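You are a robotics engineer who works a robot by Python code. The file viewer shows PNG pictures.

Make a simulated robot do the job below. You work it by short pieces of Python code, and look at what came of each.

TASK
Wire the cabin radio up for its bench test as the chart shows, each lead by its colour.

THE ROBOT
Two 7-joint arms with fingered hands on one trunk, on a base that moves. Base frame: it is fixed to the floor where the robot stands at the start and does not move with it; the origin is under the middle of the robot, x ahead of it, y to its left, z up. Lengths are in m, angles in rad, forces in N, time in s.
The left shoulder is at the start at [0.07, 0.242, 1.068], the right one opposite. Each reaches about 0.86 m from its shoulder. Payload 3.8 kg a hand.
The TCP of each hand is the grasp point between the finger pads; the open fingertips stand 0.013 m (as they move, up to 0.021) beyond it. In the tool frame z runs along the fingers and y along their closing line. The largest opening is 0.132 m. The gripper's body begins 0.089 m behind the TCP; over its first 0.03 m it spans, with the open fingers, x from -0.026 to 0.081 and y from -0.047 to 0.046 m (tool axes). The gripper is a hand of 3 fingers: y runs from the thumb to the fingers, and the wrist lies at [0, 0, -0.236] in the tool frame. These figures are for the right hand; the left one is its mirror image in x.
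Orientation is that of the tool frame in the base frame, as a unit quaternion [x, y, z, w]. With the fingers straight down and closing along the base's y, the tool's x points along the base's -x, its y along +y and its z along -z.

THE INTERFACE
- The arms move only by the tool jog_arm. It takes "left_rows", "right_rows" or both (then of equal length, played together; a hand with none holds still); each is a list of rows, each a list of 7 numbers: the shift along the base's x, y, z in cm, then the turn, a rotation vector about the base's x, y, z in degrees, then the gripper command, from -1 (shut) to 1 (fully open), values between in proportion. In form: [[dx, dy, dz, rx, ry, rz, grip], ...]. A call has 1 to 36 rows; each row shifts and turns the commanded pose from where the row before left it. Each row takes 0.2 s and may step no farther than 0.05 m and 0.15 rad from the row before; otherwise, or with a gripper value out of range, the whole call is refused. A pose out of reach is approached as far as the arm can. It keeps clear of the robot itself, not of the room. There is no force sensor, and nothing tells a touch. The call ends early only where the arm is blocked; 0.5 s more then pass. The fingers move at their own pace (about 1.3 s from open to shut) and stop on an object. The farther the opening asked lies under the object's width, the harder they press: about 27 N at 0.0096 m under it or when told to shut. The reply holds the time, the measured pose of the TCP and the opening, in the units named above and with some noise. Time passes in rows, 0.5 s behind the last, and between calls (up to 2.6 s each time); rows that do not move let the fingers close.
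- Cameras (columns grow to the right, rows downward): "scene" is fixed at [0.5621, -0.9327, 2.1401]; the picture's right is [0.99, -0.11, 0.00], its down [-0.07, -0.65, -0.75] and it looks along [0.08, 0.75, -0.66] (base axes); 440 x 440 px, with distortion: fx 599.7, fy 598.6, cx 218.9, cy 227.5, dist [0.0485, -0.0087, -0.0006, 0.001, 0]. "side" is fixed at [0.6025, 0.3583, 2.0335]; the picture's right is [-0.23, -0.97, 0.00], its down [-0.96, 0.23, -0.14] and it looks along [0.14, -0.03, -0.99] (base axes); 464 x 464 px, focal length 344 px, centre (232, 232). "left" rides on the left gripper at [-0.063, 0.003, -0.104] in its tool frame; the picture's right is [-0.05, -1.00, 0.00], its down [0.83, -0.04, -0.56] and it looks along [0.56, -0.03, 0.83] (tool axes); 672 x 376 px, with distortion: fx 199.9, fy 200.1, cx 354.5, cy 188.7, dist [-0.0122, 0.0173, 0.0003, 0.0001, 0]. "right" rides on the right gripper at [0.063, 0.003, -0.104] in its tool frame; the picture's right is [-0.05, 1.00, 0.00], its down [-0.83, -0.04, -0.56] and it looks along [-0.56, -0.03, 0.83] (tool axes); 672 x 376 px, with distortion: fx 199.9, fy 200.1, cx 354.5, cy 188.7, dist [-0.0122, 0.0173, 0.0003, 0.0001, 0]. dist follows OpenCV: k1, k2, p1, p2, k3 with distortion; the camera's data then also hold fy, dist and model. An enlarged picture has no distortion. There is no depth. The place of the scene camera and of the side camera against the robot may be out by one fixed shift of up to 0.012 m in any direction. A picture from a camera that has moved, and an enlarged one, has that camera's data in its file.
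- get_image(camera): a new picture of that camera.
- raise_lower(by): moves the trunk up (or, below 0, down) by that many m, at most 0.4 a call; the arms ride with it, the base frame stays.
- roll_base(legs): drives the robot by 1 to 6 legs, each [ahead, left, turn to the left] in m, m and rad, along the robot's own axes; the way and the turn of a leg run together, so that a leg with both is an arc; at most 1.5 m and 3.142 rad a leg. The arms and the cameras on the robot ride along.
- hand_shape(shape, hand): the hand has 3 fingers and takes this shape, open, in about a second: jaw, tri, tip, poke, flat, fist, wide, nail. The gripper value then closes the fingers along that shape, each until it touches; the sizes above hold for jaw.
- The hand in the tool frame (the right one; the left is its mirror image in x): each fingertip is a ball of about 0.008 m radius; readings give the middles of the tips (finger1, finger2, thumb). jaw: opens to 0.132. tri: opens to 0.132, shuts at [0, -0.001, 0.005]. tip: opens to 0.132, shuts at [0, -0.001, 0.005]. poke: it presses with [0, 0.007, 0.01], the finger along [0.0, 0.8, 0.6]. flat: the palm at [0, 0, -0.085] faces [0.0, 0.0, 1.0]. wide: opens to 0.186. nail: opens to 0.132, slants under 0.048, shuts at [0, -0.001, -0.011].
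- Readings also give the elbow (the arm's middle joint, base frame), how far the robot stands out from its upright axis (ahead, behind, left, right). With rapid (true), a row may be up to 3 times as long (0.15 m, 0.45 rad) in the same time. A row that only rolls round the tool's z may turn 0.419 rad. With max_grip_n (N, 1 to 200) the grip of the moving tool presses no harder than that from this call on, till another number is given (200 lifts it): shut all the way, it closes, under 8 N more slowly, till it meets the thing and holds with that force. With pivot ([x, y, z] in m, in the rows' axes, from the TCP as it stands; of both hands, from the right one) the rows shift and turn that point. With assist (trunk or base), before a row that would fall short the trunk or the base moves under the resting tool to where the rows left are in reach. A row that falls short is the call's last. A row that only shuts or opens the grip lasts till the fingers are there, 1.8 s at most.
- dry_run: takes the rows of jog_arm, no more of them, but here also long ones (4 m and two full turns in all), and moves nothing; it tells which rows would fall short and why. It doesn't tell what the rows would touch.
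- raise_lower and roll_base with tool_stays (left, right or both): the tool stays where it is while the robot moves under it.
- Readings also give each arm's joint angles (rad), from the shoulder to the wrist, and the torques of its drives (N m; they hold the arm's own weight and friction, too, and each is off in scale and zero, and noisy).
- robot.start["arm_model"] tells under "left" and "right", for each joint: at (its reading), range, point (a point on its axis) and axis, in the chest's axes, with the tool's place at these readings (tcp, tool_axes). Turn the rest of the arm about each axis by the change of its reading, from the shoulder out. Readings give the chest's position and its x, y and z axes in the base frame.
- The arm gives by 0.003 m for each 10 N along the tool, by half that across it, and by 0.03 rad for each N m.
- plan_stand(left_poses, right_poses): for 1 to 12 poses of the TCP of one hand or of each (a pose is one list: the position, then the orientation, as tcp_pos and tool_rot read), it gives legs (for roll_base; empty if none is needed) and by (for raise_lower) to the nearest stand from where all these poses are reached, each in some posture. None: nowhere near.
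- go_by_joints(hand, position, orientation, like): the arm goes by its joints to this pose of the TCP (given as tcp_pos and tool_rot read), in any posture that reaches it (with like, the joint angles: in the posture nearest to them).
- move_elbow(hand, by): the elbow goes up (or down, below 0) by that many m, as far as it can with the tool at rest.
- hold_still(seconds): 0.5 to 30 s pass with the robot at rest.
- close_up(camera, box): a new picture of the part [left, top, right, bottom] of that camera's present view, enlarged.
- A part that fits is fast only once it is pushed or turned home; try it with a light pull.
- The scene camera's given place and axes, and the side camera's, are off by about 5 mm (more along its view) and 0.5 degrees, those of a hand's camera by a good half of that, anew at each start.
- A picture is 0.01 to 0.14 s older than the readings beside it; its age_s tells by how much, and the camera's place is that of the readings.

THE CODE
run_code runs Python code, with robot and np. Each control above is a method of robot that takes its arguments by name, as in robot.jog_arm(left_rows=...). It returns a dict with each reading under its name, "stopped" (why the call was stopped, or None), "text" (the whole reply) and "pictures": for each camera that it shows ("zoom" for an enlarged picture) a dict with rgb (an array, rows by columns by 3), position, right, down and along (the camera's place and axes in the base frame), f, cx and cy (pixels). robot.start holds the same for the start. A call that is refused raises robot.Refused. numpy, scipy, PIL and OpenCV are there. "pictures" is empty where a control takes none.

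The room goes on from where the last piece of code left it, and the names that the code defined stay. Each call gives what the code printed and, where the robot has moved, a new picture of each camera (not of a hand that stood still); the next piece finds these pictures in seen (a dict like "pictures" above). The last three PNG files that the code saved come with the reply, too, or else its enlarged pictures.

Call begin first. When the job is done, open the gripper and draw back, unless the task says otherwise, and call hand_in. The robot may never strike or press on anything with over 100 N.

Request:
begin()

```text
The code runs in /workdir/runs/start0.
t: 0.0
left_tcp_pos: [0.274, 0.2513, 1.2456]
left_tool_rot: [-0.001, 1.0, 0.0, 0.0]
left_width: 0.1316
left_shape: jaw
left_fingertips: [[-0.012, 0.074, 0.0048], [0.0124, 0.0741, 0.0058], [0.0001, -0.0755, 0.0035]]
left_joint angles: [0.635, 2.492, 0.661, 1.665, -0.452, 2.011, -0.757]
left_joint torques: [5.05, 4.91, 1.41, -5.61, -0.03, -0.03, 0.02]
left_elbow: [0.0888, 0.4287, 1.3285]
right_tcp_pos: [0.4391, -0.0155, 1.1321]
right_tool_rot: [0.001, 1.0, 0.0, -0.001]
right_width: 0.1319
right_shape: jaw
right_fingertips: [[0.0126, 0.0736, 0.0048], [-0.0119, 0.0738, 0.0047], [-0.0005, -0.0751, 0.0038]]
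right_joint angles: [2.377, 0.735, -1.014, 1.475, 1.976, -2.011, -0.14]
right_joint torques: [15.28, 3.17, 6.19, -1.8, 0.04, 0.01, 0.0]
right_elbow: [0.3732, -0.2726, 1.2312]
trunk travel left (down, up): [-0.379, 0.102]
robot x, y, heading: [0.0015, -0.0001, -0.0]
stands out: [0.481, 0.28, 0.51, 0.343]
chest position: [0.0396, 0.0013, 1.0791]
chest axes: [[0.8964, 0.0, -0.4433], [0.0, 1.0, 0.0], [0.4433, 0.0, 0.8964]]
at 0 s; pictures: scene, right, left, side
```

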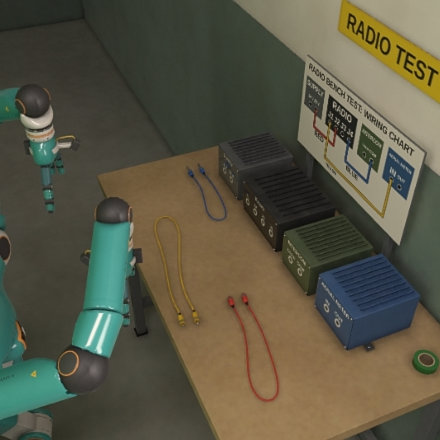

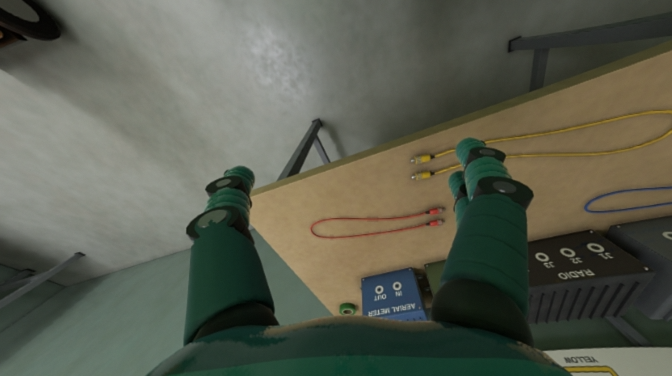

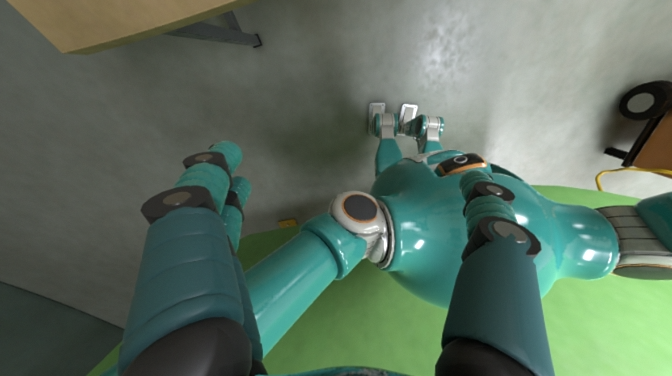

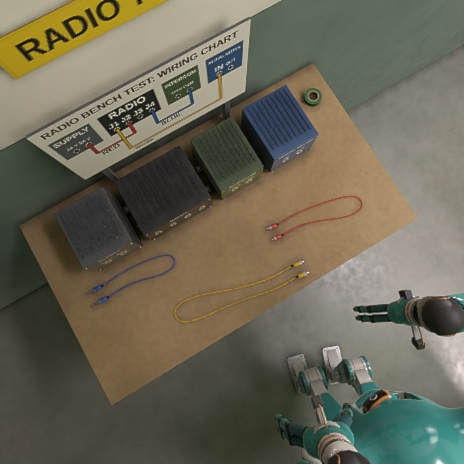

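```python
from PIL import Image
def save(p,name):
    Image.fromarray(p['rgb']).save(name)
r=robot.close_up(camera='side',box=[20,10,260,190]); save(r['pictures']['zoom'],'a.png')
print(r['text'])
r=robot.close_up(camera='scene',box=[290,50,430,250]); save(r['pictures']['zoom'],'b.png')
r=robot.close_up(camera='scene',box=[200,120,430,360]); save(r['pictures']['zoom'],'c.png')
print(r['pictures']['zoom'].keys(), r['pictures']['zoom']['rgb'].shape)
print(robot.start.keys())
print(robot.start['arm_model'])
for k,v in robot.start['pictures'].items():
    print(k,{a:b for a,b in v.items() if a!='rgb'})
```

```text
1.93 times; it has an f, cx and cy of its own
dict_keys(['position', 'right', 'down', 'along', 'f', 'cx', 'cy', 'age_s', 'rgb']) (440, 440, 3)
dict_keys(['stopped', 'text', 't', 'left_tcp_pos', 'left_tool_rot', 'left_width', 'left_shape', 'left_fingertips', 'left_joint angles', 'left_joint torques', 'left_elbow', 'right_tcp_pos', 'right_tool_rot', 'right_width', 'right_shape', 'right_fingertips', 'right_joint angles', 'right_joint torques', 'right_elbow', 'trunk travel left (down, up)', 'robot x, y, heading', 'stands out', 'chest position', 'chest axes', 'pictures', 'arm_model'])
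{'left': {'at': [0.63547, 2.49268, 0.66235, 1.66435, -0.45274, 2.00992, -0.75765], 'range': [[-1.15192, 2.96706], [-0.40143, 2.56563], [-2.56563, 2.56563], [0.03491, 2.51327], [-2.86234, 2.86234], [-2.00713, 2.00713], [-3.00197, 3.00197]], 'point': [[0.02, 0.1739, 0.0], [0.0321, 0.2417, 0.0038], [-0.0013, 0.3034, 0.0704], [-0.0694, 0.4297, 0.2471], [-0.0435, 0.3843, 0.3321], [0.0312, 0.2515, 0.4652], [0.0556, 0.2514, 0.416]], 'axis': [[0.0, -0.9553, -0.2955], [0.8048, -0.1754, 0.567], [0.3457, -0.6379, -0.6881], [0.8753, 0.4835, -0.0084], [-0.3689, 0.6564, -0.6581], [0.6504, 0.6881, 0.3218], [-0.4442, 0.0009, 0.8959]], 'slides': [False, False, False, False, False, False, False], 'tcp': [0.1362, 0.2513, 0.2535], 'tool_axes': [[-0.8959, -0.0013, -0.4442], [-0.0007, 1.0, -0.0013], [0.4442, -0.0009, -0.8959]]}, 'right': {'at': [2.37766, 0.73391, -1.01369, 1.47515, 1.97519, -2.0101, -0.13945], 'range': [[-1.15192, 2.96706], [-0.40143, 2.56563], [-2.56563, 2.56563], [0.03491, 2.51327], [-2.86234, 2.86234], [-2.00713, 2.00713], [-3.00197, 3.00197]], 'point': [[0.02, -0.1739, 0.0], [0.0341, -0.2325, 0.0336], [0.0948, -0.2527, 0.1061], [0.2325, -0.2724, 0.2863], [0.2442, -0.1958, 0.3491], [0.2292, -0.0145, 0.4377], [0.2535, -0.0145, 0.3884]], 'axis': [[0.0, -0.9553, 0.2955], [0.7222, -0.2044, -0.6608], [0.6276, -0.208, 0.7502], [-0.7667, -0.3322, 0.5493], [-0.0744, 0.8959, 0.438], [0.8879, -0.1404, 0.438], [0.4425, 0.0005, -0.8968]], 'slides': [False, False, False, False, False, False, False], 'tcp': [0.3338, -0.0144, 0.2258], 'tool_axes': [[-0.8968, 0.0014, -0.4425], [0.001, 1.0, 0.0011], [0.4425, 0.0005, -0.8968]]}}
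scene {'position': array([ 0.5621, -0.9327,  2.1401]), 'right': array([ 0.9943, -0.1067,  0.    ]), 'down': array([-0.0702, -0.6544, -0.7529]), 'along': array([ 0.0804,  0.7486, -0.6582]), 'f': 599.7, 'cx': 218.9, 'cy': 227.5, 'fy': 598.6, 'dist': array([ 0.0485, -0.0087, -0.0006,  0.001 ,  0.    ]), 'model': 'radial', 'age_s': 0.034}
right {'position': array([ 0.3747, -0.0104,  1.2365]), 'right': array([5.260e-02, 9.986e-01, 5.000e-04]), 'down': array([ 0.8301, -0.044 ,  0.5559]), 'along': array([ 0.5551, -0.0288, -0.8313]), 'f': 199.9, 'cx': 354.5, 'cy': 188.7, 'fy': 200.1, 'dist': array([-0.0122,  0.0173,  0.0003,  0.0001,  0.    ]), 'model': 'radial', 'age_s': 0.017}
left {'position': array([0.3369, 0.2547, 1.3497]), 'right': array([ 5.360e-02, -9.986e-01,  9.000e-04]), 'down': array([-0.8307, -0.0441,  0.5549]), 'along': array([-0.5541, -0.0305, -0.8319]), 'f': 199.9, 'cx': 354.5, 'cy': 188.7, 'fy': 200.1, 'dist': array([-0.0122,  0.0173,  0.0003,  0.0001,  0.    ]), 'model': 'radial', 'age_s': 0.019}
side {'position': array([0.6025, 0.3583, 2.0335]), 'right': array([-0.2279, -0.9737,  0.    ]), 'down': array([-0.9642,  0.2257, -0.1391]), 'along': array([ 0.1355, -0.0317, -0.9903]), 'f': 344.3, 'cx': 232.0, 'cy': 232.0, 'age_s': 0.024}
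at 0 s; pictures: a.png, b.png, c.png
```

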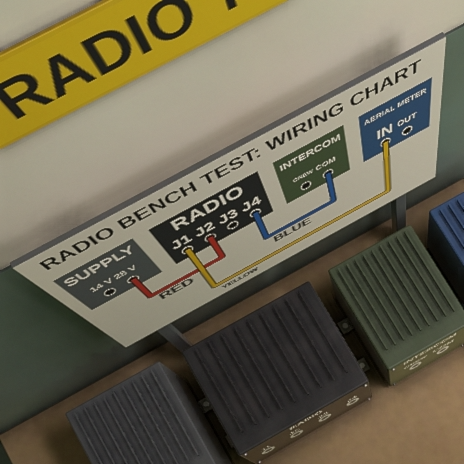

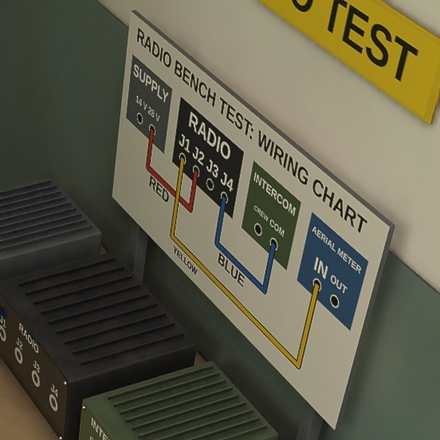

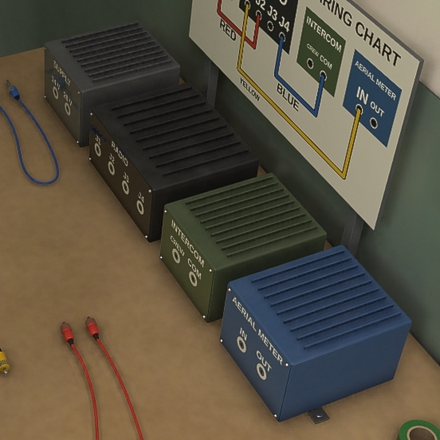

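```python
r=robot.close_up(camera='side',box=[250,205,330,285]); save(r['pictures']['zoom'],'a.png')
r=robot.close_up(camera='side',box=[70,250,150,330]); save(r['pictures']['zoom'],'b.png')
r=robot.close_up(camera='scene',box=[170,265,260,355]); save(r['pictures']['zoom'],'c.png')
```

```text
at 0 s; pictures: a.png, b.png, c.png
```

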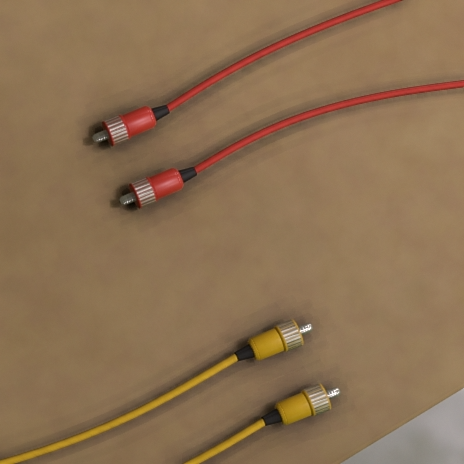

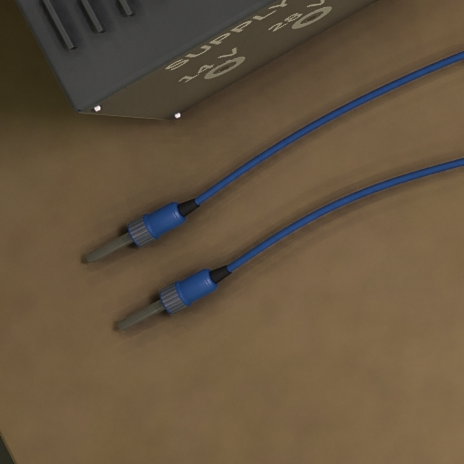

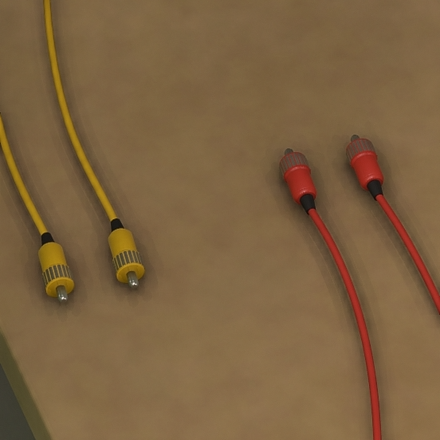

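```python
r=robot.close_up(camera='scene',box=[205,150,295,240]); save(r['pictures']['zoom'],'a.png')
r=robot.close_up(camera='scene',box=[270,230,370,350]); save(r['pictures']['zoom'],'b.png')
r=robot.close_up(camera='scene',box=[295,65,385,195]); save(r['pictures']['zoom'],'c.png')
```

```text
at 0 s; pictures: a.png, b.png, c.png
```

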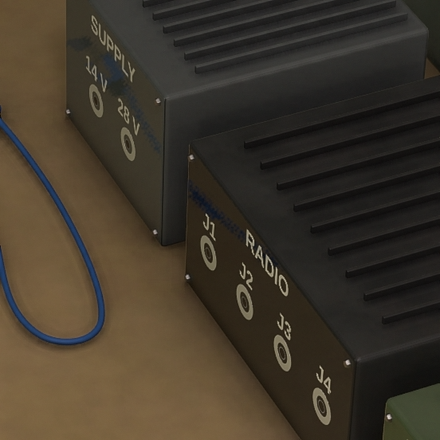

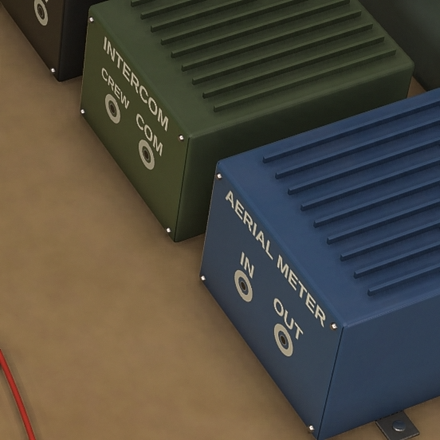

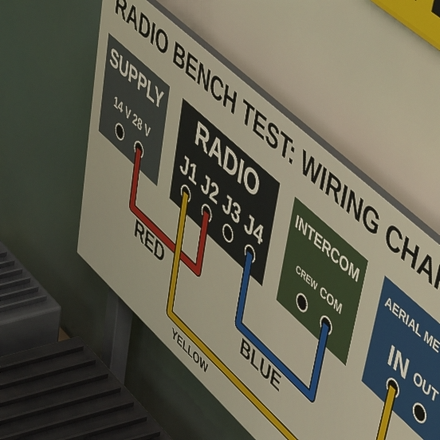

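```python
import cv2
from scipy.spatial.transform import Rotation as Rot
np.set_printoptions(precision=4,suppress=True,linewidth=150)
def camR(p): return np.array([p['right'],p['down'],p['along']],float)
def Kof(p): return np.array([[p['f'],0,p['cx']],[0,p.get('fy',p['f']),p['cy']],[0,0,1.]])
def ray(p,uv):
    d=p.get('dist',None)
    if d is not None:
        x,y=cv2.undistortPoints(np.array([[uv]],float),Kof(p),np.array(d,float))[0,0]
    else:
        x=(uv[0]-p['cx'])/p['f']; y=(uv[1]-p['cy'])/p.get('fy',p['f'])
    v=camR(p).T@np.array([x,y,1.]); return np.array(p['position'],float),v/np.linalg.norm(v)
def proj(p,X):
    X=np.atleast_2d(X); c=(X-np.array(p['position']))@camR(p).T
    d=p.get('dist',None)
    uv,_=cv2.projectPoints(c.reshape(-1,1,3).astype(float),np.zeros(3),np.zeros(3),Kof(p),np.array(d,float) if d is not None else np.zeros(5))
    return uv.reshape(-1,2).squeeze()
def tri(obs):
    A=np.zeros((3,3));b=np.zeros(3);rs=[ray(p,uv) for p,uv in obs]
    for o,v in rs:
        M=np.eye(3)-np.outer(v,v);A+=M;b+=M@o
    X=np.linalg.solve(A,b)
    return X,[round(float(np.linalg.norm(np.cross(X-o,v))),4) for o,v in rs]
def onz(p,uv,z):
    o,v=ray(p,uv); return o+v*(z-o[2])/v[2]
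def onplane(p,uv,P0,n):
    o,v=ray(p,uv); return o+v*((P0-o)@n)/(v@n)
def zoom(cam,box,name=None):
    p=robot.close_up(camera=cam,box=[int(round(b)) for b in box])['pictures']['zoom']
    if name: save(p,name)
    return p
S=robot.start['pictures']
zs1=zoom('side',[250,205,330,285]); zs2=zoom('side',[70,250,150,330]); zc1=zoom('scene',[170,265,260,355])
zc2=zoom('scene',[205,150,295,240]); zc3=zoom('scene',[270,230,370,350])
print({a:b for a,b in zs1.items() if a!='rgb'})
print('corner',tri([(S['side'],(110,404)),(S['scene'],(97,174))]))
print('y1 tip',tri([(zs1,(311,327)),(zc1,(134,284))]))
print('y2 tip',tri([(zs1,(339,392)),(zc1,(63,298))]))
print('y1 boot',tri([(zs1,(236,357)),(zc1,(114,220))]))
print('y2 boot',tri([(zs1,(264,421)),(zc1,(45,234))]))
print('r1 tip',tri([(zs1,(94,138)),(zc1,(354,136))]))
print('r2 tip',tri([(zs1,(120,201)),(zc1,(289,150))]))
print('r1 boot',tri([(zs1,(169,109)),(zc1,(379,197))]))
print('r2 boot',tri([(zs1,(196,171)),(zc1,(311,211))]))
print('14V',tri([(zs2,(225,67)),(zc2,(96,101))]))
print('28V',tri([(zs2,(311,17)),(zc2,(128,144))]))
print('supply bottom-left screw',tri([(zs2,(178,116)),(zc2,(68,112))]))
zs3=zoom('side',[130,170,230,270],'a.png'); zs4=zoom('side',[215,120,325,230],'b.png'); zc4=zoom('scene',[165,145,245,225],'c.png')
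```

```text
{'position': array([0.6025, 0.3583, 2.0335]), 'right': array([-0.2279, -0.9737,  0.    ]), 'down': array([-0.9642,  0.2257, -0.1391]), 'along': array([ 0.1355, -0.0317, -0.9903]), 'f': 1997.0, 'cx': -104.4, 'cy': 156.6, 'age_s': 0.024}
corner (array([0.318 , 0.8169, 0.8924]), [0.0012, 0.0012])
y1 tip (array([0.6127, 0.1119, 0.8857]), [0.0036, 0.0036])
y2 tip (array([0.5733, 0.106 , 0.8862]), [0.0036, 0.0036])
y1 boot (array([0.6056, 0.1583, 0.8866]), [0.0032, 0.0032])
y2 boot (array([0.5667, 0.152 , 0.887 ]), [0.0031, 0.0031])
r1 tip (array([0.7475, 0.2067, 0.8864]), [0.0037, 0.0037])
r2 tip (array([0.7087, 0.2009, 0.8856]), [0.004, 0.004])
r1 boot (array([0.7548, 0.1599, 0.8855]), [0.0042, 0.0042])
r2 boot (array([0.7156, 0.1537, 0.8856]), [0.0039, 0.0039])
14V (array([0.7546, 0.7259, 0.9374]), [0.0052, 0.0052])
28V (array([0.771 , 0.6754, 0.936 ]), [0.0051, 0.0051])
supply bottom-left screw (array([0.7392, 0.7702, 0.8972]), [0.0056, 0.0056])
at 0 s; pictures: a.png, b.png, c.png
```

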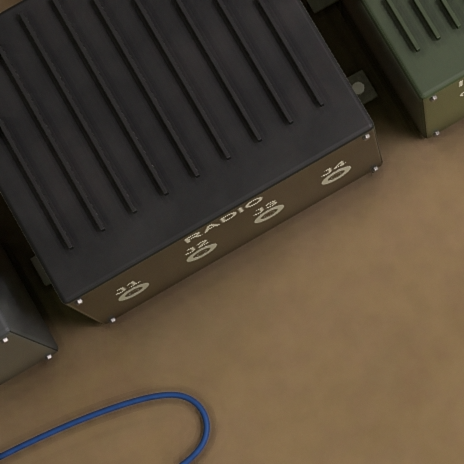

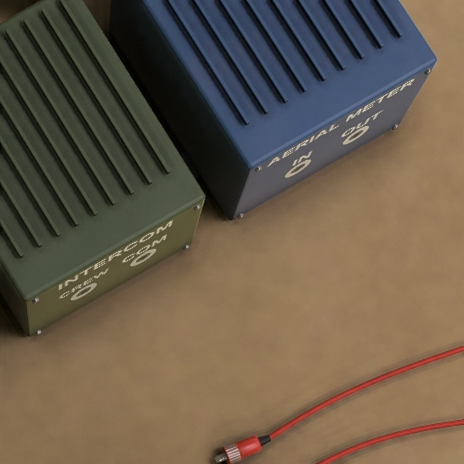

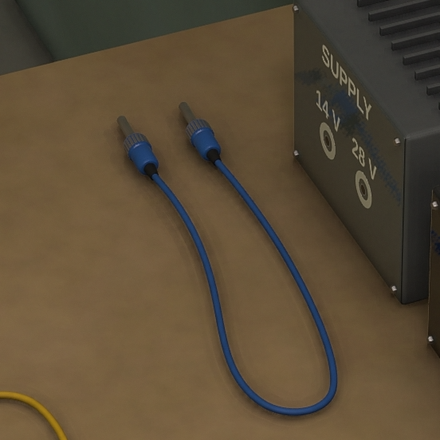

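```python
sock={}
for n,a,b in [('J1',(zs3,(133,291)),(zc2,(208,252))),('J2',(zs3,(201,252)),(zc2,(245,302))),('J3',(zs3,(269,213)),(zc2,(283,353))),('J4',(zs3,(336,175)),(zc2,(322,406))),
  ('CREW',(zs4,(84,292)),(zc3,(112,109))),('COM',(zs4,(143,258)),(zc3,(148,155))),('IN',(zs4,(298,168)),(zc3,(243,287))),('OUT',(zs4,(356,135)),(zc3,(284,340))),
  ('14V',(zs2,(225,67)),(zc2,(96,101))),('28V',(zs2,(311,17)),(zc2,(128,144)))]:
    X,e=tri([a,b]);sock[n]=X;print(n,X,e)
for n,a,b in [('b1tip',(zs2,(87,259)),(zc4,(182,104))),('b2tip',(zs2,(117,327)),(zc4,(121,117))),('b1boot',(zs2,(198,202)),(zc4,(217,161))),('b2boot',(zs2,(229,270)),(zc4,(154,177)))]:
    print(n,tri([a,b]))
for uv in [(20,225),(110,404),(416,216),(314,63)]: print(onz(S['side'],uv,0.88))
A=np.array(list(sock.values()));print(np.polyfit(A[:,1],A[:,0],1))
for uv in [(62,222),(100,196),(122,238),(84,262)]: print(onz(S['side'],uv,1.0))
print(tri([(zs3,(367,136)),(zc2,(347,363))]),tri([(zs3,(80,301)),(zc2,(191,157))]),tri([(zs3,(113,320)),(zc2,(187,277))]))
```

```text
J1 [0.8094 0.5538 0.9344] [0.0048, 0.0048]
J2 [0.826  0.5024 0.9325] [0.005, 0.005]
J3 [0.8424 0.4504 0.932 ] [0.005, 0.005]
J4 [0.8584 0.3988 0.9313] [0.005, 0.005]
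CREW [0.895  0.281  0.9289] [0.0047, 0.0047]
COM [0.9123 0.2293 0.9273] [0.0054, 0.0054]
IN [0.955  0.092  0.9254] [0.0041, 0.0041]
OUT [0.9715 0.0401 0.9255] [0.0045, 0.0045]
14V [0.7546 0.7259 0.9374] [0.0052, 0.0052]
28V [0.771  0.6754 0.936 ] [0.0051, 0.0051]
b1tip (array([0.6717, 0.8341, 0.8965]), [0.005, 0.005])
b2tip (array([0.6311, 0.824 , 0.8965]), [0.0051, 0.0051])
b1boot (array([0.6887, 0.7676, 0.8975]), [0.0051, 0.0051])
b2boot (array([0.6477, 0.7581, 0.8952]), [0.0051, 0.0051])
[0.9476 1.0163 0.88  ]
[0.3136 0.822  0.88  ]
[ 0.6711 -0.3013  0.88  ]
[ 1.2962 -0.1101  0.88  ]
[-0.3157  0.9842]
[0.8918 0.822  1.    ]
[0.9453 0.6951 1.    ]
[0.8019 0.6533 1.    ]
[0.7566 0.7774 1.    ]
(array([0.8658, 0.3707, 0.99  ]), [0.0045, 0.0045]) (array([0.7998, 0.5783, 0.9948]), [0.0049, 0.0049]) (array([0.7998, 0.5793, 0.8935]), [0.0051, 0.0051])
at 0 s; pictures: none, as the robot has not moved
```

```python
last=robot.start
def st(r,hands=('left','right')):
    global last
    last=r
    if r.get('stopped'): print('STOPPED',r['stopped'])
    return r
for shp in ['tip','tri','nail','jaw']:
    r=st(robot.hand_shape(shape=shp,hand='right'))
    print(shp,r['right_width'],r['right_fingertips'])
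    for g in [-0.5,-0.75]:
        r=st(robot.jog_arm(right_rows=[[0,0,0,0,0,0,g]]))
        print(' ',g,r['right_width'],r['right_fingertips'])
    if shp!='jaw':
        z=zoom('side',[345,270,425,350]); z2=robot.get_image(camera='right')['pictures']['right']
        im=np.concatenate([cv2.resize(z['rgb'],(376,376)),z2['rgb']],1); Image.fromarray(im).save(shp+'.png')
print(r['text'])
```

```text
tip 0.1319 [[0.0126, 0.0736, 0.0048], [-0.0119, 0.0738, 0.0047], [-0.0005, -0.0751, 0.0038]]
  -0.5 0.0324 [[0.0119, 0.0243, 0.0048], [-0.0123, 0.0235, 0.0053], [-0.0007, -0.0259, 0.0042]]
  -0.75 0.0169 [[0.0116, 0.0152, 0.0046], [-0.0116, 0.015, 0.0053], [-0.0002, -0.0161, 0.0025]]
tri 0.1317 [[0.0122, 0.0716, 0.0054], [-0.0122, 0.072, 0.006], [0.0012, -0.0743, 0.005]]
  -0.5 0.0328 [[0.0123, 0.0236, 0.005], [-0.0122, 0.0237, 0.0044], [-0.0003, -0.0252, 0.0048]]
  -0.75 0.0164 [[0.0125, 0.0145, 0.0037], [-0.0119, 0.0139, 0.0033], [0.0004, -0.0135, 0.0026]]
nail 0.132 [[0.0117, 0.0724, 0.006], [-0.0114, 0.0724, 0.0067], [0.0001, -0.074, 0.0046]]
  -0.5 0.0333 [[0.0118, 0.0236, -0.0116], [-0.0122, 0.0238, -0.0109], [0.0, -0.0262, -0.0121]]
  -0.75 0.0158 [[0.0118, 0.0145, -0.0118], [-0.0124, 0.0148, -0.0114], [-0.0005, -0.0169, -0.012]]
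jaw 0.1249 [[0.0123, 0.07, 0.0064], [-0.0127, 0.0701, 0.0063], [-0.0006, -0.0737, 0.0054]]
  -0.5 0.0307 [[0.0123, 0.0208, 0.005], [-0.0113, 0.0214, 0.0049], [-0.0001, -0.0235, 0.0029]]
  -0.75 0.017 [[0.0123, 0.0168, 0.0055], [-0.0123, 0.0162, 0.005], [0.0011, -0.0163, 0.0041]]
t: 18.0
left_tcp_pos: [0.274, 0.2512, 1.2456]
left_tool_rot: [-0.001, 1.0, -0.001, 0.0]
left_width: 0.1316
left_shape: jaw
left_fingertips: [[-0.012, 0.074, 0.0048], [0.0124, 0.0741, 0.0058], [0.0001, -0.0755, 0.0035]]
left_joint angles: [0.635, 2.492, 0.661, 1.665, -0.452, 2.011, -0.757]
left_joint torques: [5.05, 4.88, 1.43, -5.57, -0.04, -0.03, 0.03]
left_elbow: [0.0888, 0.4287, 1.3285]
right_tcp_pos: [0.4391, -0.0155, 1.1321]
right_tool_rot: [0.001, 1.0, 0.0, -0.001]
right_width: 0.017
right_shape: jaw
right_fingertips: [[0.0123, 0.0168, 0.0055], [-0.0123, 0.0162, 0.005], [0.0011, -0.0163, 0.0041]]
right_joint angles: [2.377, 0.735, -1.014, 1.475, 1.976, -2.011, -0.14]
right_joint torques: [15.58, 3.53, 6.16, -1.32, 0.01, 0.01, 0.02]
right_elbow: [0.3732, -0.2726, 1.2312]
right joints allow a turn about the tool's z of: [3.491, -2.793]
trunk travel left (down, up): [-0.379, 0.102]
robot x, y, heading: [0.0015, -0.0001, -0.0]
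stands out: [0.481, 0.28, 0.51, 0.343]
chest position: [0.0396, 0.0013, 1.0791]
chest axes: [[0.8964, 0.0, -0.4433], [0.0, 1.0, 0.0], [0.4433, 0.0, 0.8964]]
at 18 s; pictures: scene, right, side, tip.png, tri.png, nail.png
```

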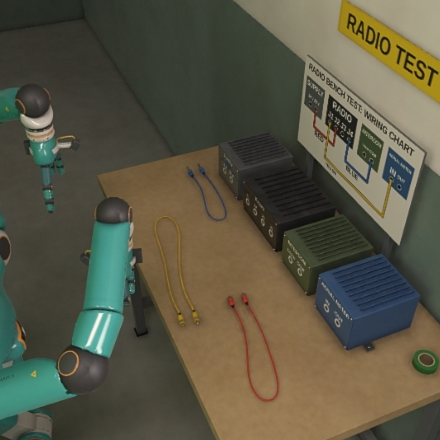

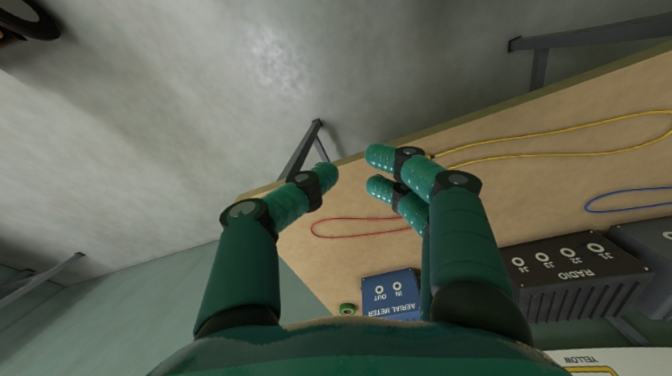

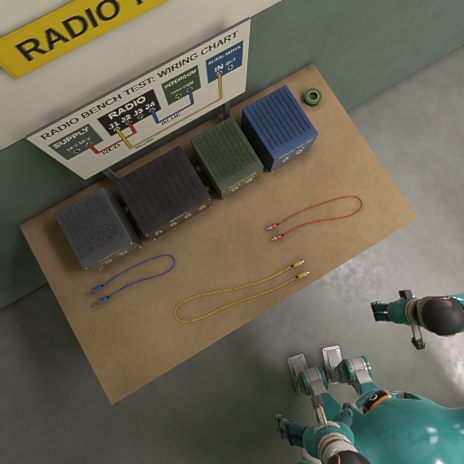

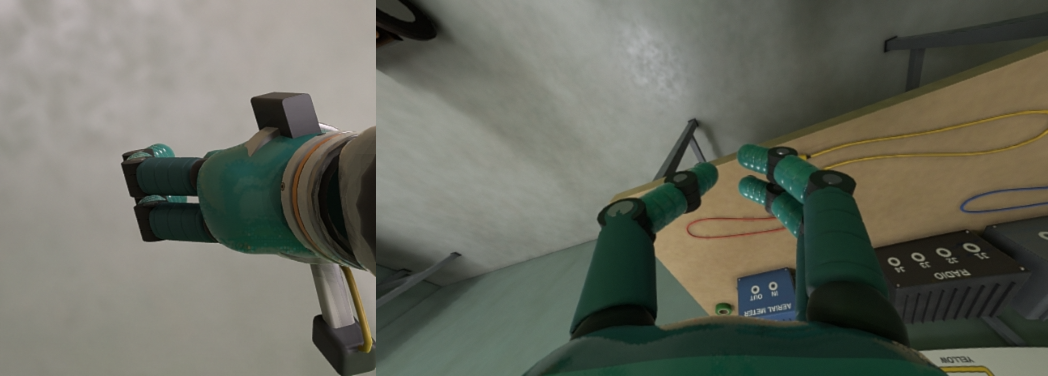

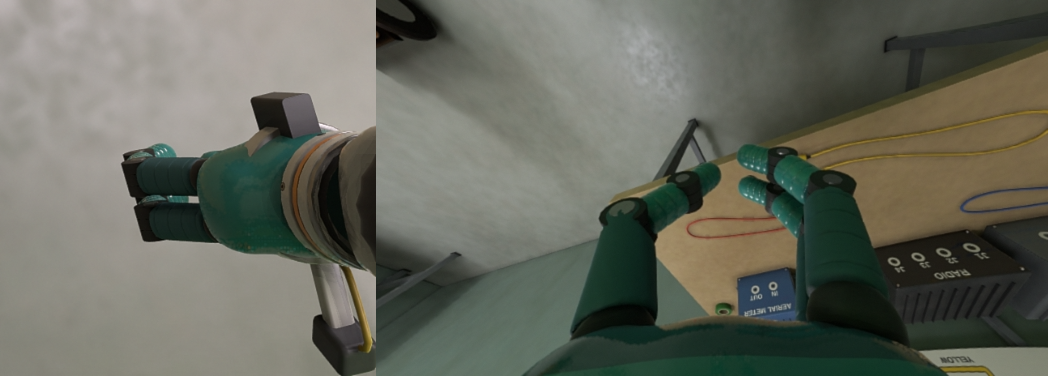

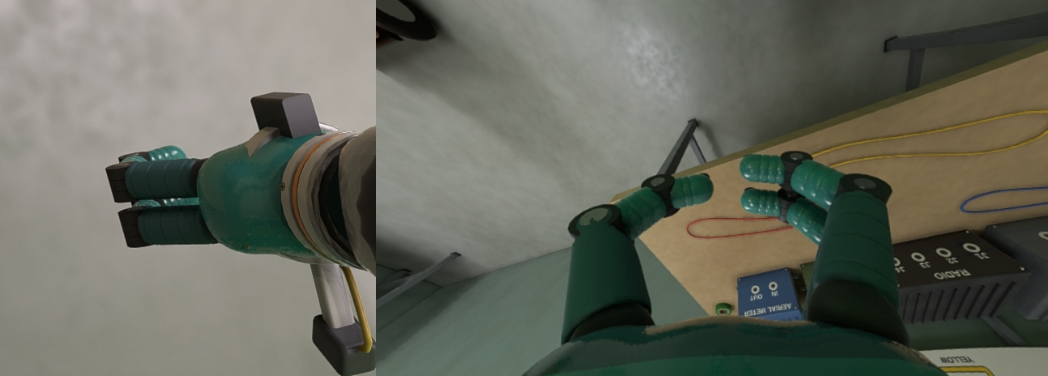

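```python
TH=np.radians(17.5)
U=np.array([np.cos(TH),np.sin(TH),0]);V=np.array([-np.sin(TH),np.cos(TH),0]);Z=np.array([0,0,1.])
B=np.array([U,V,Z]).T   # bench->base
def W(u,v=None,z=None):
    return B@(np.array(u,float) if v is None else np.array([u,v,z],float))
def b(X): return np.array(X)@B
for k in sock: print(k,b(sock[k]))
r=st(robot.raise_lower(by=0.09)); print(r['text'])
r=st(robot.roll_base(legs=[[0,0,TH],[0.22,0.15,0]])); print(r['text'])
```

```text
J1 [0.9385 0.2848 0.9344]
J2 [0.9389 0.2308 0.9325]
J3 [0.9388 0.1762 0.932 ]
J4 [0.9386 0.1222 0.9313]
CREW [ 0.938  -0.0012  0.9289]
COM [ 0.939  -0.0556  0.9273]
IN [ 0.9385 -0.1995  0.9254]
OUT [ 0.9386 -0.2539  0.9255]
14V [0.938  0.4654 0.9374]
28V [0.9384 0.4123 0.936 ]
t: 19.6
left_tcp_pos: [0.2777, 0.2507, 1.334]
left_tool_rot: [-0.002, 1.0, 0.0, -0.001]
left_width: 0.1316
left_shape: jaw
left_fingertips: [[-0.012, 0.074, 0.0048], [0.0124, 0.0741, 0.0058], [0.0001, -0.0755, 0.0035]]
left_joint angles: [0.201, 2.566, 0.654, 1.587, -0.473, 1.906, -0.93]
left_joint torques: [7.43, 3.79, 1.76, -6.16, 0.0, 0.11, 0.05]
left_elbow: [0.049, 0.4014, 1.4454]
right_tcp_pos: [0.442, -0.0134, 1.2192]
right_tool_rot: [0.001, 1.0, 0.001, -0.002]
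right_width: 0.0166
right_shape: jaw
right_fingertips: [[0.0123, 0.0168, 0.0055], [-0.0123, 0.0162, 0.005], [0.0, -0.0189, 0.0036]]
right_joint angles: [2.079, 0.621, -1.005, 1.3, 1.874, -2.005, -0.309]
right_joint torques: [15.84, 4.94, 6.1, -0.77, 0.14, -0.12, 0.08]
right_elbow: [0.3325, -0.258, 1.3228]
trunk travel left (down, up): [-0.469, 0.012]
robot x, y, heading: [0.0016, -0.0001, -0.0]
stands out: [0.489, 0.28, 0.483, 0.333]
chest position: [-0.0044, -0.0003, 1.174]
chest axes: [[0.9825, -0.0001, -0.1862], [0.0001, 1.0, -0.0001], [0.1862, 0.0001, 0.9825]]
t: 23.0
left_tcp_pos: [0.3524, 0.5285, 1.3357]
left_tool_rot: [-0.148, 0.989, 0.0, 0.0]
left_width: 0.1316
left_shape: jaw
left_fingertips: [[-0.012, 0.074, 0.0048], [0.0124, 0.0741, 0.0058], [0.0001, -0.0755, 0.0035]]
left_joint angles: [0.204, 2.566, 0.656, 1.587, -0.473, 1.906, -0.929]
left_joint torques: [7.9, 3.87, 1.66, -6.29, 0.01, 0.1, 0.05]
left_elbow: [0.0909, 0.6081, 1.4479]
right_tcp_pos: [0.5878, 0.322, 1.2227]
right_tool_rot: [-0.146, 0.989, 0.0, 0.001]
right_width: 0.0166
right_shape: jaw
right_fingertips: [[0.0123, 0.0168, 0.0055], [-0.0123, 0.0162, 0.005], [0.0, -0.0189, 0.0036]]
right_joint angles: [2.08, 0.623, -1.004, 1.302, 1.874, -2.005, -0.307]
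right_joint torques: [16.46, 4.39, 6.08, -1.45, 0.05, -0.18, 0.09]
right_elbow: [0.5551, 0.0526, 1.3245]
trunk travel left (down, up): [-0.469, 0.013]
robot x, y, heading: [0.1653, 0.2068, 0.301]
stands out: [0.486, 0.28, 0.484, 0.332]
chest position: [0.1569, 0.2072, 1.1735]
chest axes: [[0.9399, 0.2873, -0.1847], [-0.2924, 0.9563, -0.0005], [0.1765, 0.0545, 0.9828]]
at 23 s; pictures: scene, right, left, side
```

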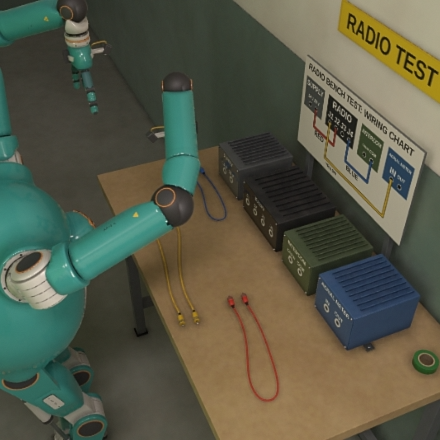

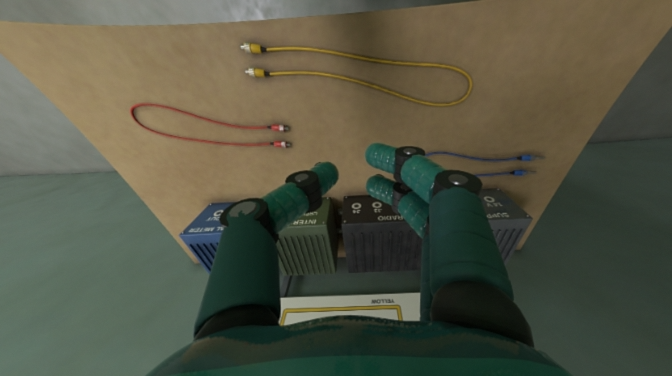

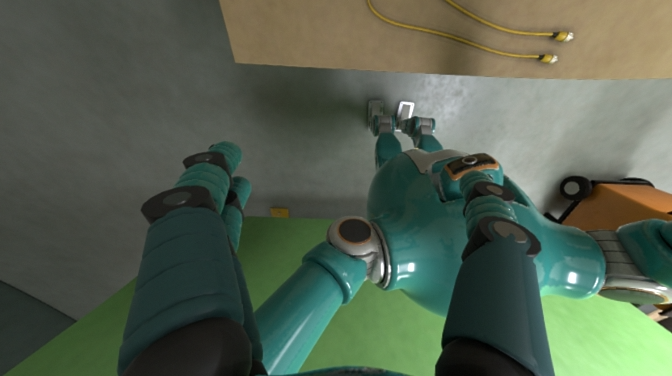

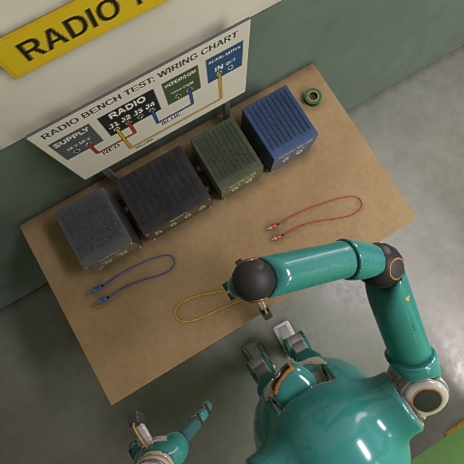

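```python
GRIP={'left':1.0,'right':1.0}
def gcmd(w): return float(np.clip(w/0.132*2-1,-1,1))
def pose(h,r=None):
    r=r or last
    return np.array(r[h+'_tcp_pos'],float),Rot.from_quat(r[h+'_tool_rot']).as_matrix()
def ori(h,psi,tilt=0,roll=0):
    a=np.radians(psi);t=np.radians(tilt)
    d=np.cos(a)*U+np.sin(a)*V
    z=-np.cos(t)*Z+np.sin(t)*d; f=np.cos(t)*d+np.sin(t)*Z
    x=-f if h=='right' else f
    R=np.array([x,np.cross(z,x),z]).T
    return Rot.from_rotvec(d*np.radians(roll)).as_matrix()@R
CMD={}
def mkrows(h,P,R,grip,step,rstep,n=None,frm=None):
    p0,R0=frm if frm is not None else CMD.get(h) or pose(h)
    dp=P-p0; rv=Rot.from_matrix(R@R0.T).as_rotvec()
    n=n or max(1,int(np.ceil(np.linalg.norm(dp)/step-1e-6)),int(np.ceil(np.linalg.norm(rv)/rstep-1e-6)))
    return [list(dp/n*100)+list(np.degrees(rv/n))+[grip] for _ in range(n)]
def rep(h):
    p,R=pose(h)
    s=f"{h} at {b(p)} w={last[h+'_width']} q={last[h+'_joint angles']}"
    if h in CMD: s+=f" err={b(p-CMD[h][0])*1000} mm rot={np.degrees(b(Rot.from_matrix(R@CMD[h][1].T).as_rotvec()))}"
    print(s)
def go(h,P=None,R=None,grip=None,step=0.03,rstep=0.12,quiet=False,**kw):
    p0,R0=CMD.get(h) or pose(h)
    P=p0 if P is None else np.array(P,float); R=R0 if R is None else R
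    if grip is not None: GRIP[h]=grip
    rows=mkrows(h,P,R,GRIP[h],step,rstep)
    rows=[[float(x) for x in r] for r in rows]
    for i in range(0,len(rows),36):
        r=st(robot.jog_arm(**{h+'_rows':rows[i:i+36]},**kw))
        if r['stopped']: break
    CMD[h]=(P,R)
    if not quiet or r['stopped']: rep(h)
    p,Rm=pose(h)
    if r['stopped'] or np.linalg.norm(p-P)>0.01:
        print(r['text'][:400]); CMD.pop(h); raise RuntimeError('short')
    return r
def dry(h,P,R):
    rows=[[float(x) for x in r] for r in mkrows(h,np.array(P),R,GRIP[h],0.05,0.15)]
    if len(rows)>36: rows=[[float(x) for x in r] for r in mkrows(h,np.array(P),R,GRIP[h],0.05,0.15,n=36)]
    print(robot.dry_run(**{h+'_rows':rows})['text'])
def img(cam,name=None):
    p=robot.get_image(camera=cam)['pictures'][cam]
    if name: save(p,name)
    return p
def zoomat(cam,X,half=35,name=None,ref=None):
    ref=ref or img(cam)
    u,v=proj(ref,X); H,Wd=ref['rgb'].shape[:2]
    hw=half*Wd/H
    u=np.clip(u,hw,Wd-hw);v=np.clip(v,half,H-half)
    return zoom(cam,[u-hw,v-half,u+hw,v+half],name)
for n,X in dict(r1=[0.7475,0.2067,0.8864],r2=[0.7087,0.2009,0.8856],y1=[0.6127,0.1119,0.8857],y2=[0.5733,0.106,0.8862],b1=[0.6717,0.8341,0.8965],b2=[0.6311,0.824,0.8965]).items(): print(n,b(X))
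go('right',W(0.75,-0.03,0.97),ori('right',0,10),grip=gcmd(0.08))
z=zoomat('right',W(0.755,-0.05,0.886),45,'a.png');print(z['rgb'].shape,z['f'])
z=zoomat('right',W(0.938,-0.03,0.93),35,'b.png')
```

```text
r1 [ 0.7751 -0.0276  0.8864]
r2 [ 0.7363 -0.0215  0.8856]
y1 [ 0.618  -0.0775  0.8857]
y2 [ 0.5786 -0.0713  0.8862]
b1 [0.8914 0.5935 0.8965]
b2 [0.8497 0.5961 0.8965]
right at [ 0.7492 -0.03    0.9696] w=0.0793 q=[1.655, 1.021, -1.335, 1.672, 1.534, -1.407, -0.564] err=[-0.837   0.0355 -0.4   ] mm rot=[0.1244 0.3476 0.1693]
(378, 672, 3) 832.3
at 26 s; pictures: scene, right, side, a.png, b.png
```

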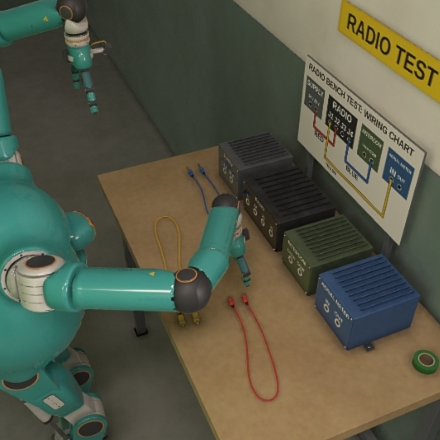

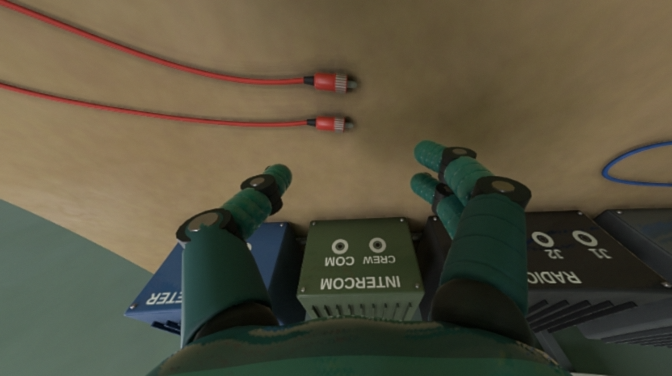

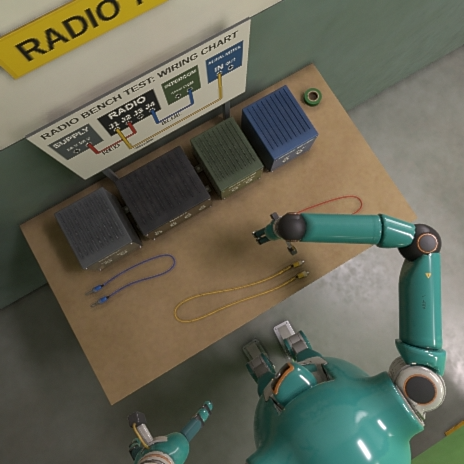

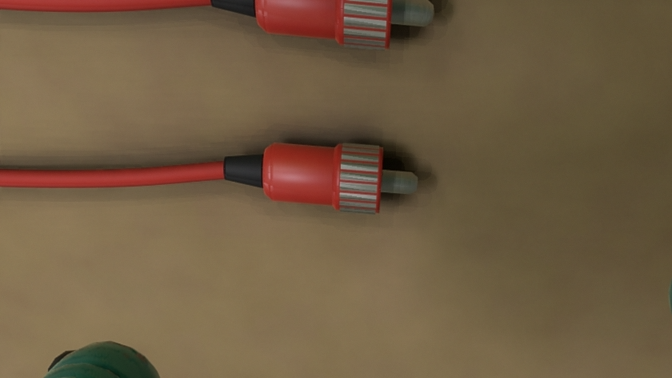

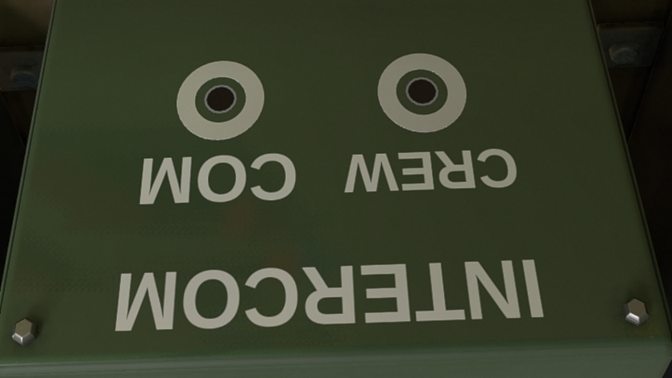

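```python
import time
t0=time.time()
from scipy import ndimage as ndi
SK={k:b(v) for k,v in sock.items()}
def rectify(p,C,e1,e2,half=0.02,res=0.0001):
    n=int(2*half/res); g=(np.arange(n)-(n-1)/2)*res
    A,Bb=np.meshgrid(g,g); X=C+A[...,None]*e1+Bb[...,None]*e2
    c=(X-np.array(p['position']))@camR(p).T
    x=c[...,0]/c[...,2];y=c[...,1]/c[...,2]
    if p.get('dist',None) is not None:
        k1,k2,p1,p2,k3=p['dist'];r2=x*x+y*y;f=1+k1*r2+k2*r2*r2
        x,y=x*f+2*p1*x*y+p2*(r2+2*x*x),y*f+p1*(r2+2*y*y)+2*p2*x*y
    mx=(p['f']*x+p['cx']+PO).astype(np.float32);my=(p.get('fy',p['f'])*y+p['cy']+PO).astype(np.float32)
    return cv2.remap(p['rgb'],mx,my,cv2.INTER_LINEAR),g
PO=0.0
def ringfind(p,C):
    im,g=rectify(p,C,-V,-Z,0.024,0.0002)
    gr=im.astype(np.float32).min(2)
    rr=np.hypot(*np.meshgrid(np.arange(-70,71)*0.0002,np.arange(-70,71)*0.0002))
    T=(np.clip((0.0117-rr)/0.0004+.5,0,1)*np.clip((rr-0.0068)/0.0004+.5,0,1)).astype(np.float32)
    m=cv2.matchTemplate(gr,T,cv2.TM_CCOEFF_NORMED)
    j,i=np.unravel_index(m.argmax(),m.shape); sc=m.max()
    if not(0<i<m.shape[1]-1 and 0<j<m.shape[0]-1): return None,0,im
    di=0.5*(m[j,i-1]-m[j,i+1])/(m[j,i-1]-2*m[j,i]+m[j,i+1]);dj=0.5*(m[j-1,i]-m[j+1,i])/(m[j-1,i]-2*m[j,i]+m[j+1,i])
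    X=C-V*(g[0]+(i+di+70)*0.0002)-Z*(g[0]+(j+dj+70)*0.0002)
    return X,sc,im
OBS={'left':[],'right':[]}
def lookrings(h,names=None,show=None):
    ref=img(h);ims=[];tp=pose(h)
    for k in names or SK:
        C=W(SK[k]);c=camR(ref)@(C-ref['position'])
        if c[2]<0.03: continue
        u,v=proj(ref,C)
        if not(40<u<632 and 25<v<330) or abs(c[0]/c[2])>1.6: continue
        z=zoomat(h,C,max(32,0.022*200/c[2]),ref=ref)
        X,sc,im=ringfind(z,C)
        if sc>0.8:
            OBS[h].append(dict(k=k,pos=np.array(z['position']),R=camR(z),f=z['f'],cx=z['cx'],cy=z['cy'],uv=proj(z,X),tp=tp))
            print(k,b(X),round(float(sc),2),end=' | ');ims.append(im)
    print()
    if show and ims: Image.fromarray(np.concatenate(ims,1)).save(show)
lookrings('right',show='a.png'); print(time.time()-t0)
```

```text

6.702160835266113
at 26 s; pictures: 053_zoom.png, 054_zoom.png, 055_zoom.png
```

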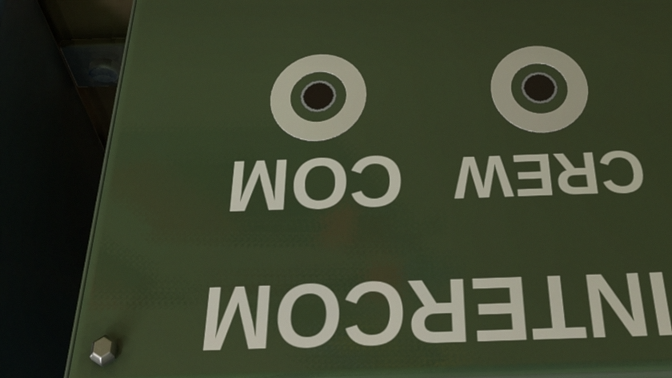

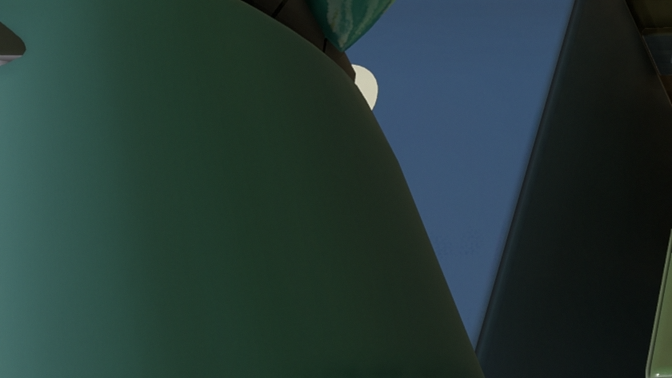

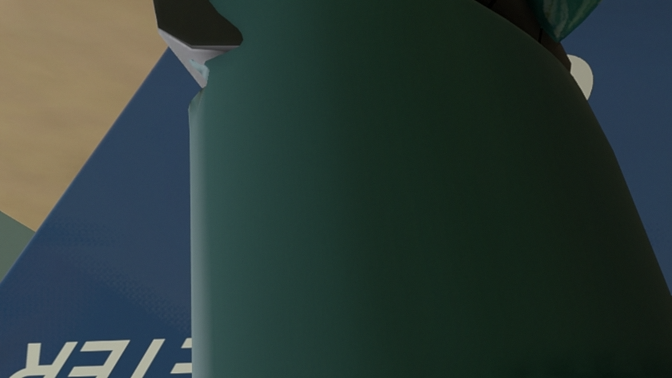

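```python
zA=zoomat('right',W(0.938,-0.03,0.91),35); zA2=zoomat('right',W(0.745,-0.05,0.876),45)
save(zA,'a0.png')
go('right',W(0.80,-0.10,1.0),ori('right',20,0),grip=1)
zB=zoomat('right',W(0.938,-0.03,0.91),40,'b.png'); zB2=zoomat('right',W(0.745,-0.05,0.876),45)
Image.fromarray(np.concatenate([zA2['rgb'],zB2['rgb']],0)).save('c.png')
```

```text
right at [ 0.7993 -0.1005  0.9988] w=0.1306 q=[1.689, 0.939, -1.302, 1.162, 1.689, -1.606, -1.342] err=[-0.7273 -0.4972 -1.2   ] mm rot=[0.3361 0.3511 0.0582]
at 27 s; pictures: scene, right, side, a0.png, b.png, c.png
```

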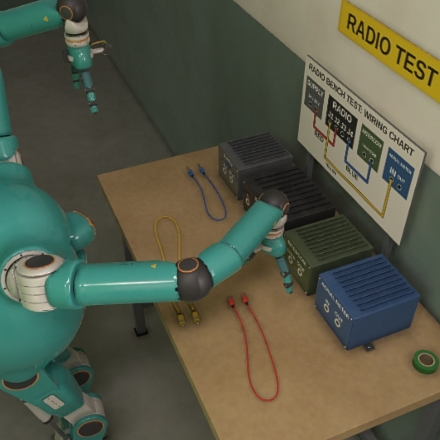

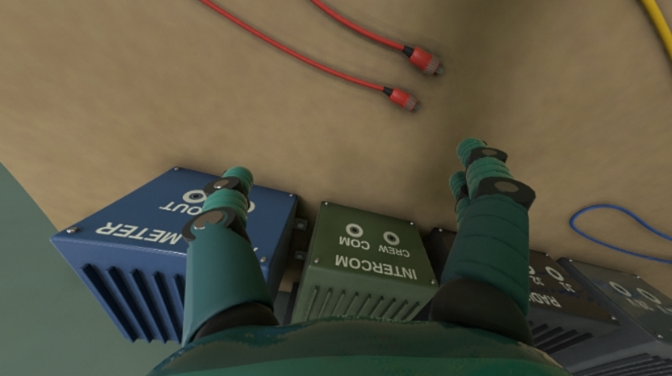

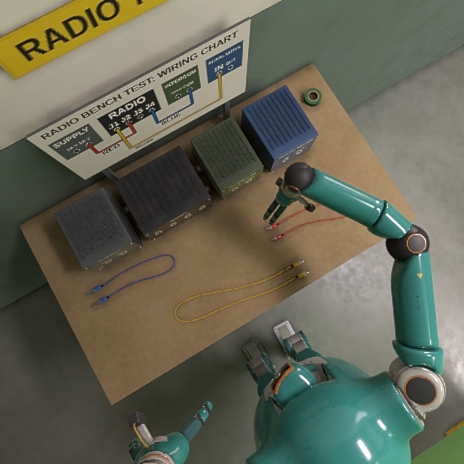

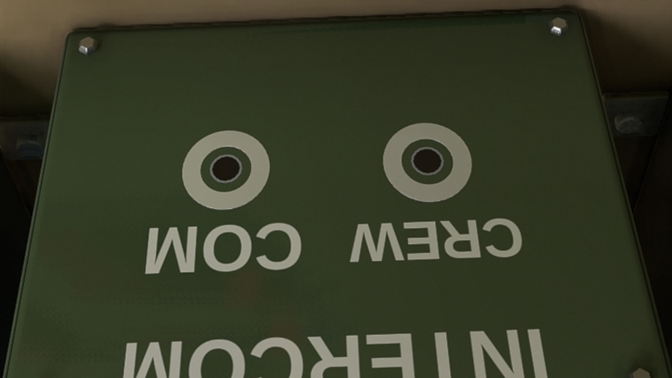

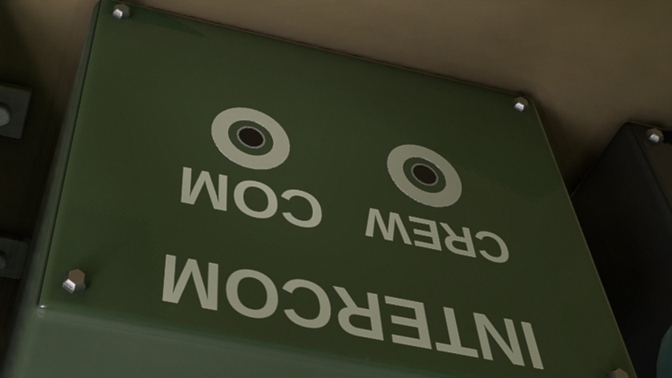

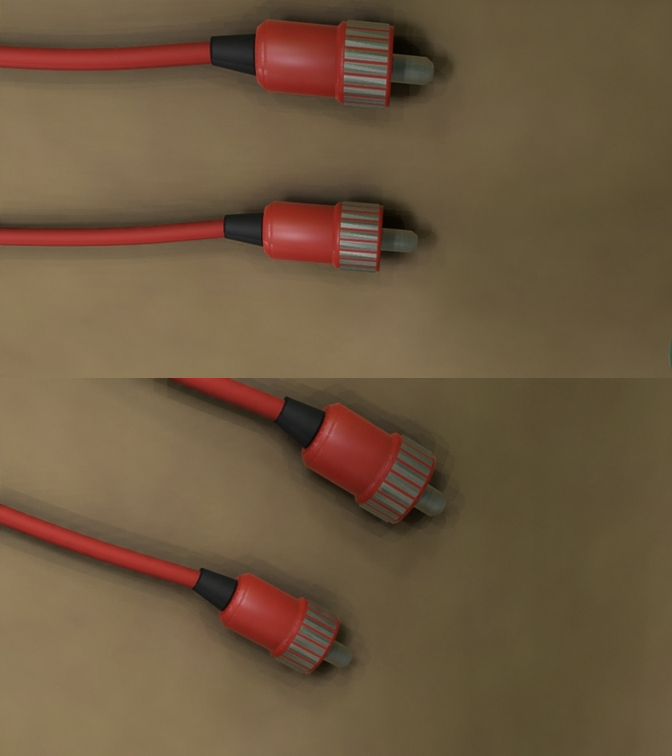

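```python
for n,a,c in [('COM',(zA,(226,168)),(zB,(251,137))),('CREW',(zA,(427,160)),(zB,(425,174))),('screwBR',(zA,(87,45)),(zB,(121,12))),('screwBL',(zA,(557,26)),(zB,(520,104))),
 ('r1tip',(zA2,(417,241)),(zB2,(349,661-378))),('r2tip',(zA2,(434,70)),(zB2,(441,507-378))),('r1boot',(zA2,(224,228)),(zB2,(199,579-378))),('r2boot',(zA2,(211,50)),(zB2,(281,409-378)))]:
    X,e=tri([a,c]);print(n,b(X),e)
```

```text
COM [ 0.927  -0.0598  0.9082] [0.0004, 0.0004]
CREW [ 0.9269 -0.0055  0.908 ] [0.0004, 0.0004]
screwBR [ 0.9264 -0.103   0.866 ] [0.0002, 0.0002]
screwBL [0.9264 0.0371 0.8653] [0.0004, 0.0004]
r1tip [ 0.7648 -0.0321  0.8637] [0.0001, 0.0001]
r2tip [ 0.7255 -0.0265  0.8626] [0.0001, 0.0001]
r1boot [ 0.7579 -0.0792  0.8663] [0.0002, 0.0002]
r2boot [ 0.7188 -0.0739  0.8648] [0.0003, 0.0003]
at 27 s; pictures: none, as the robot has not moved
```

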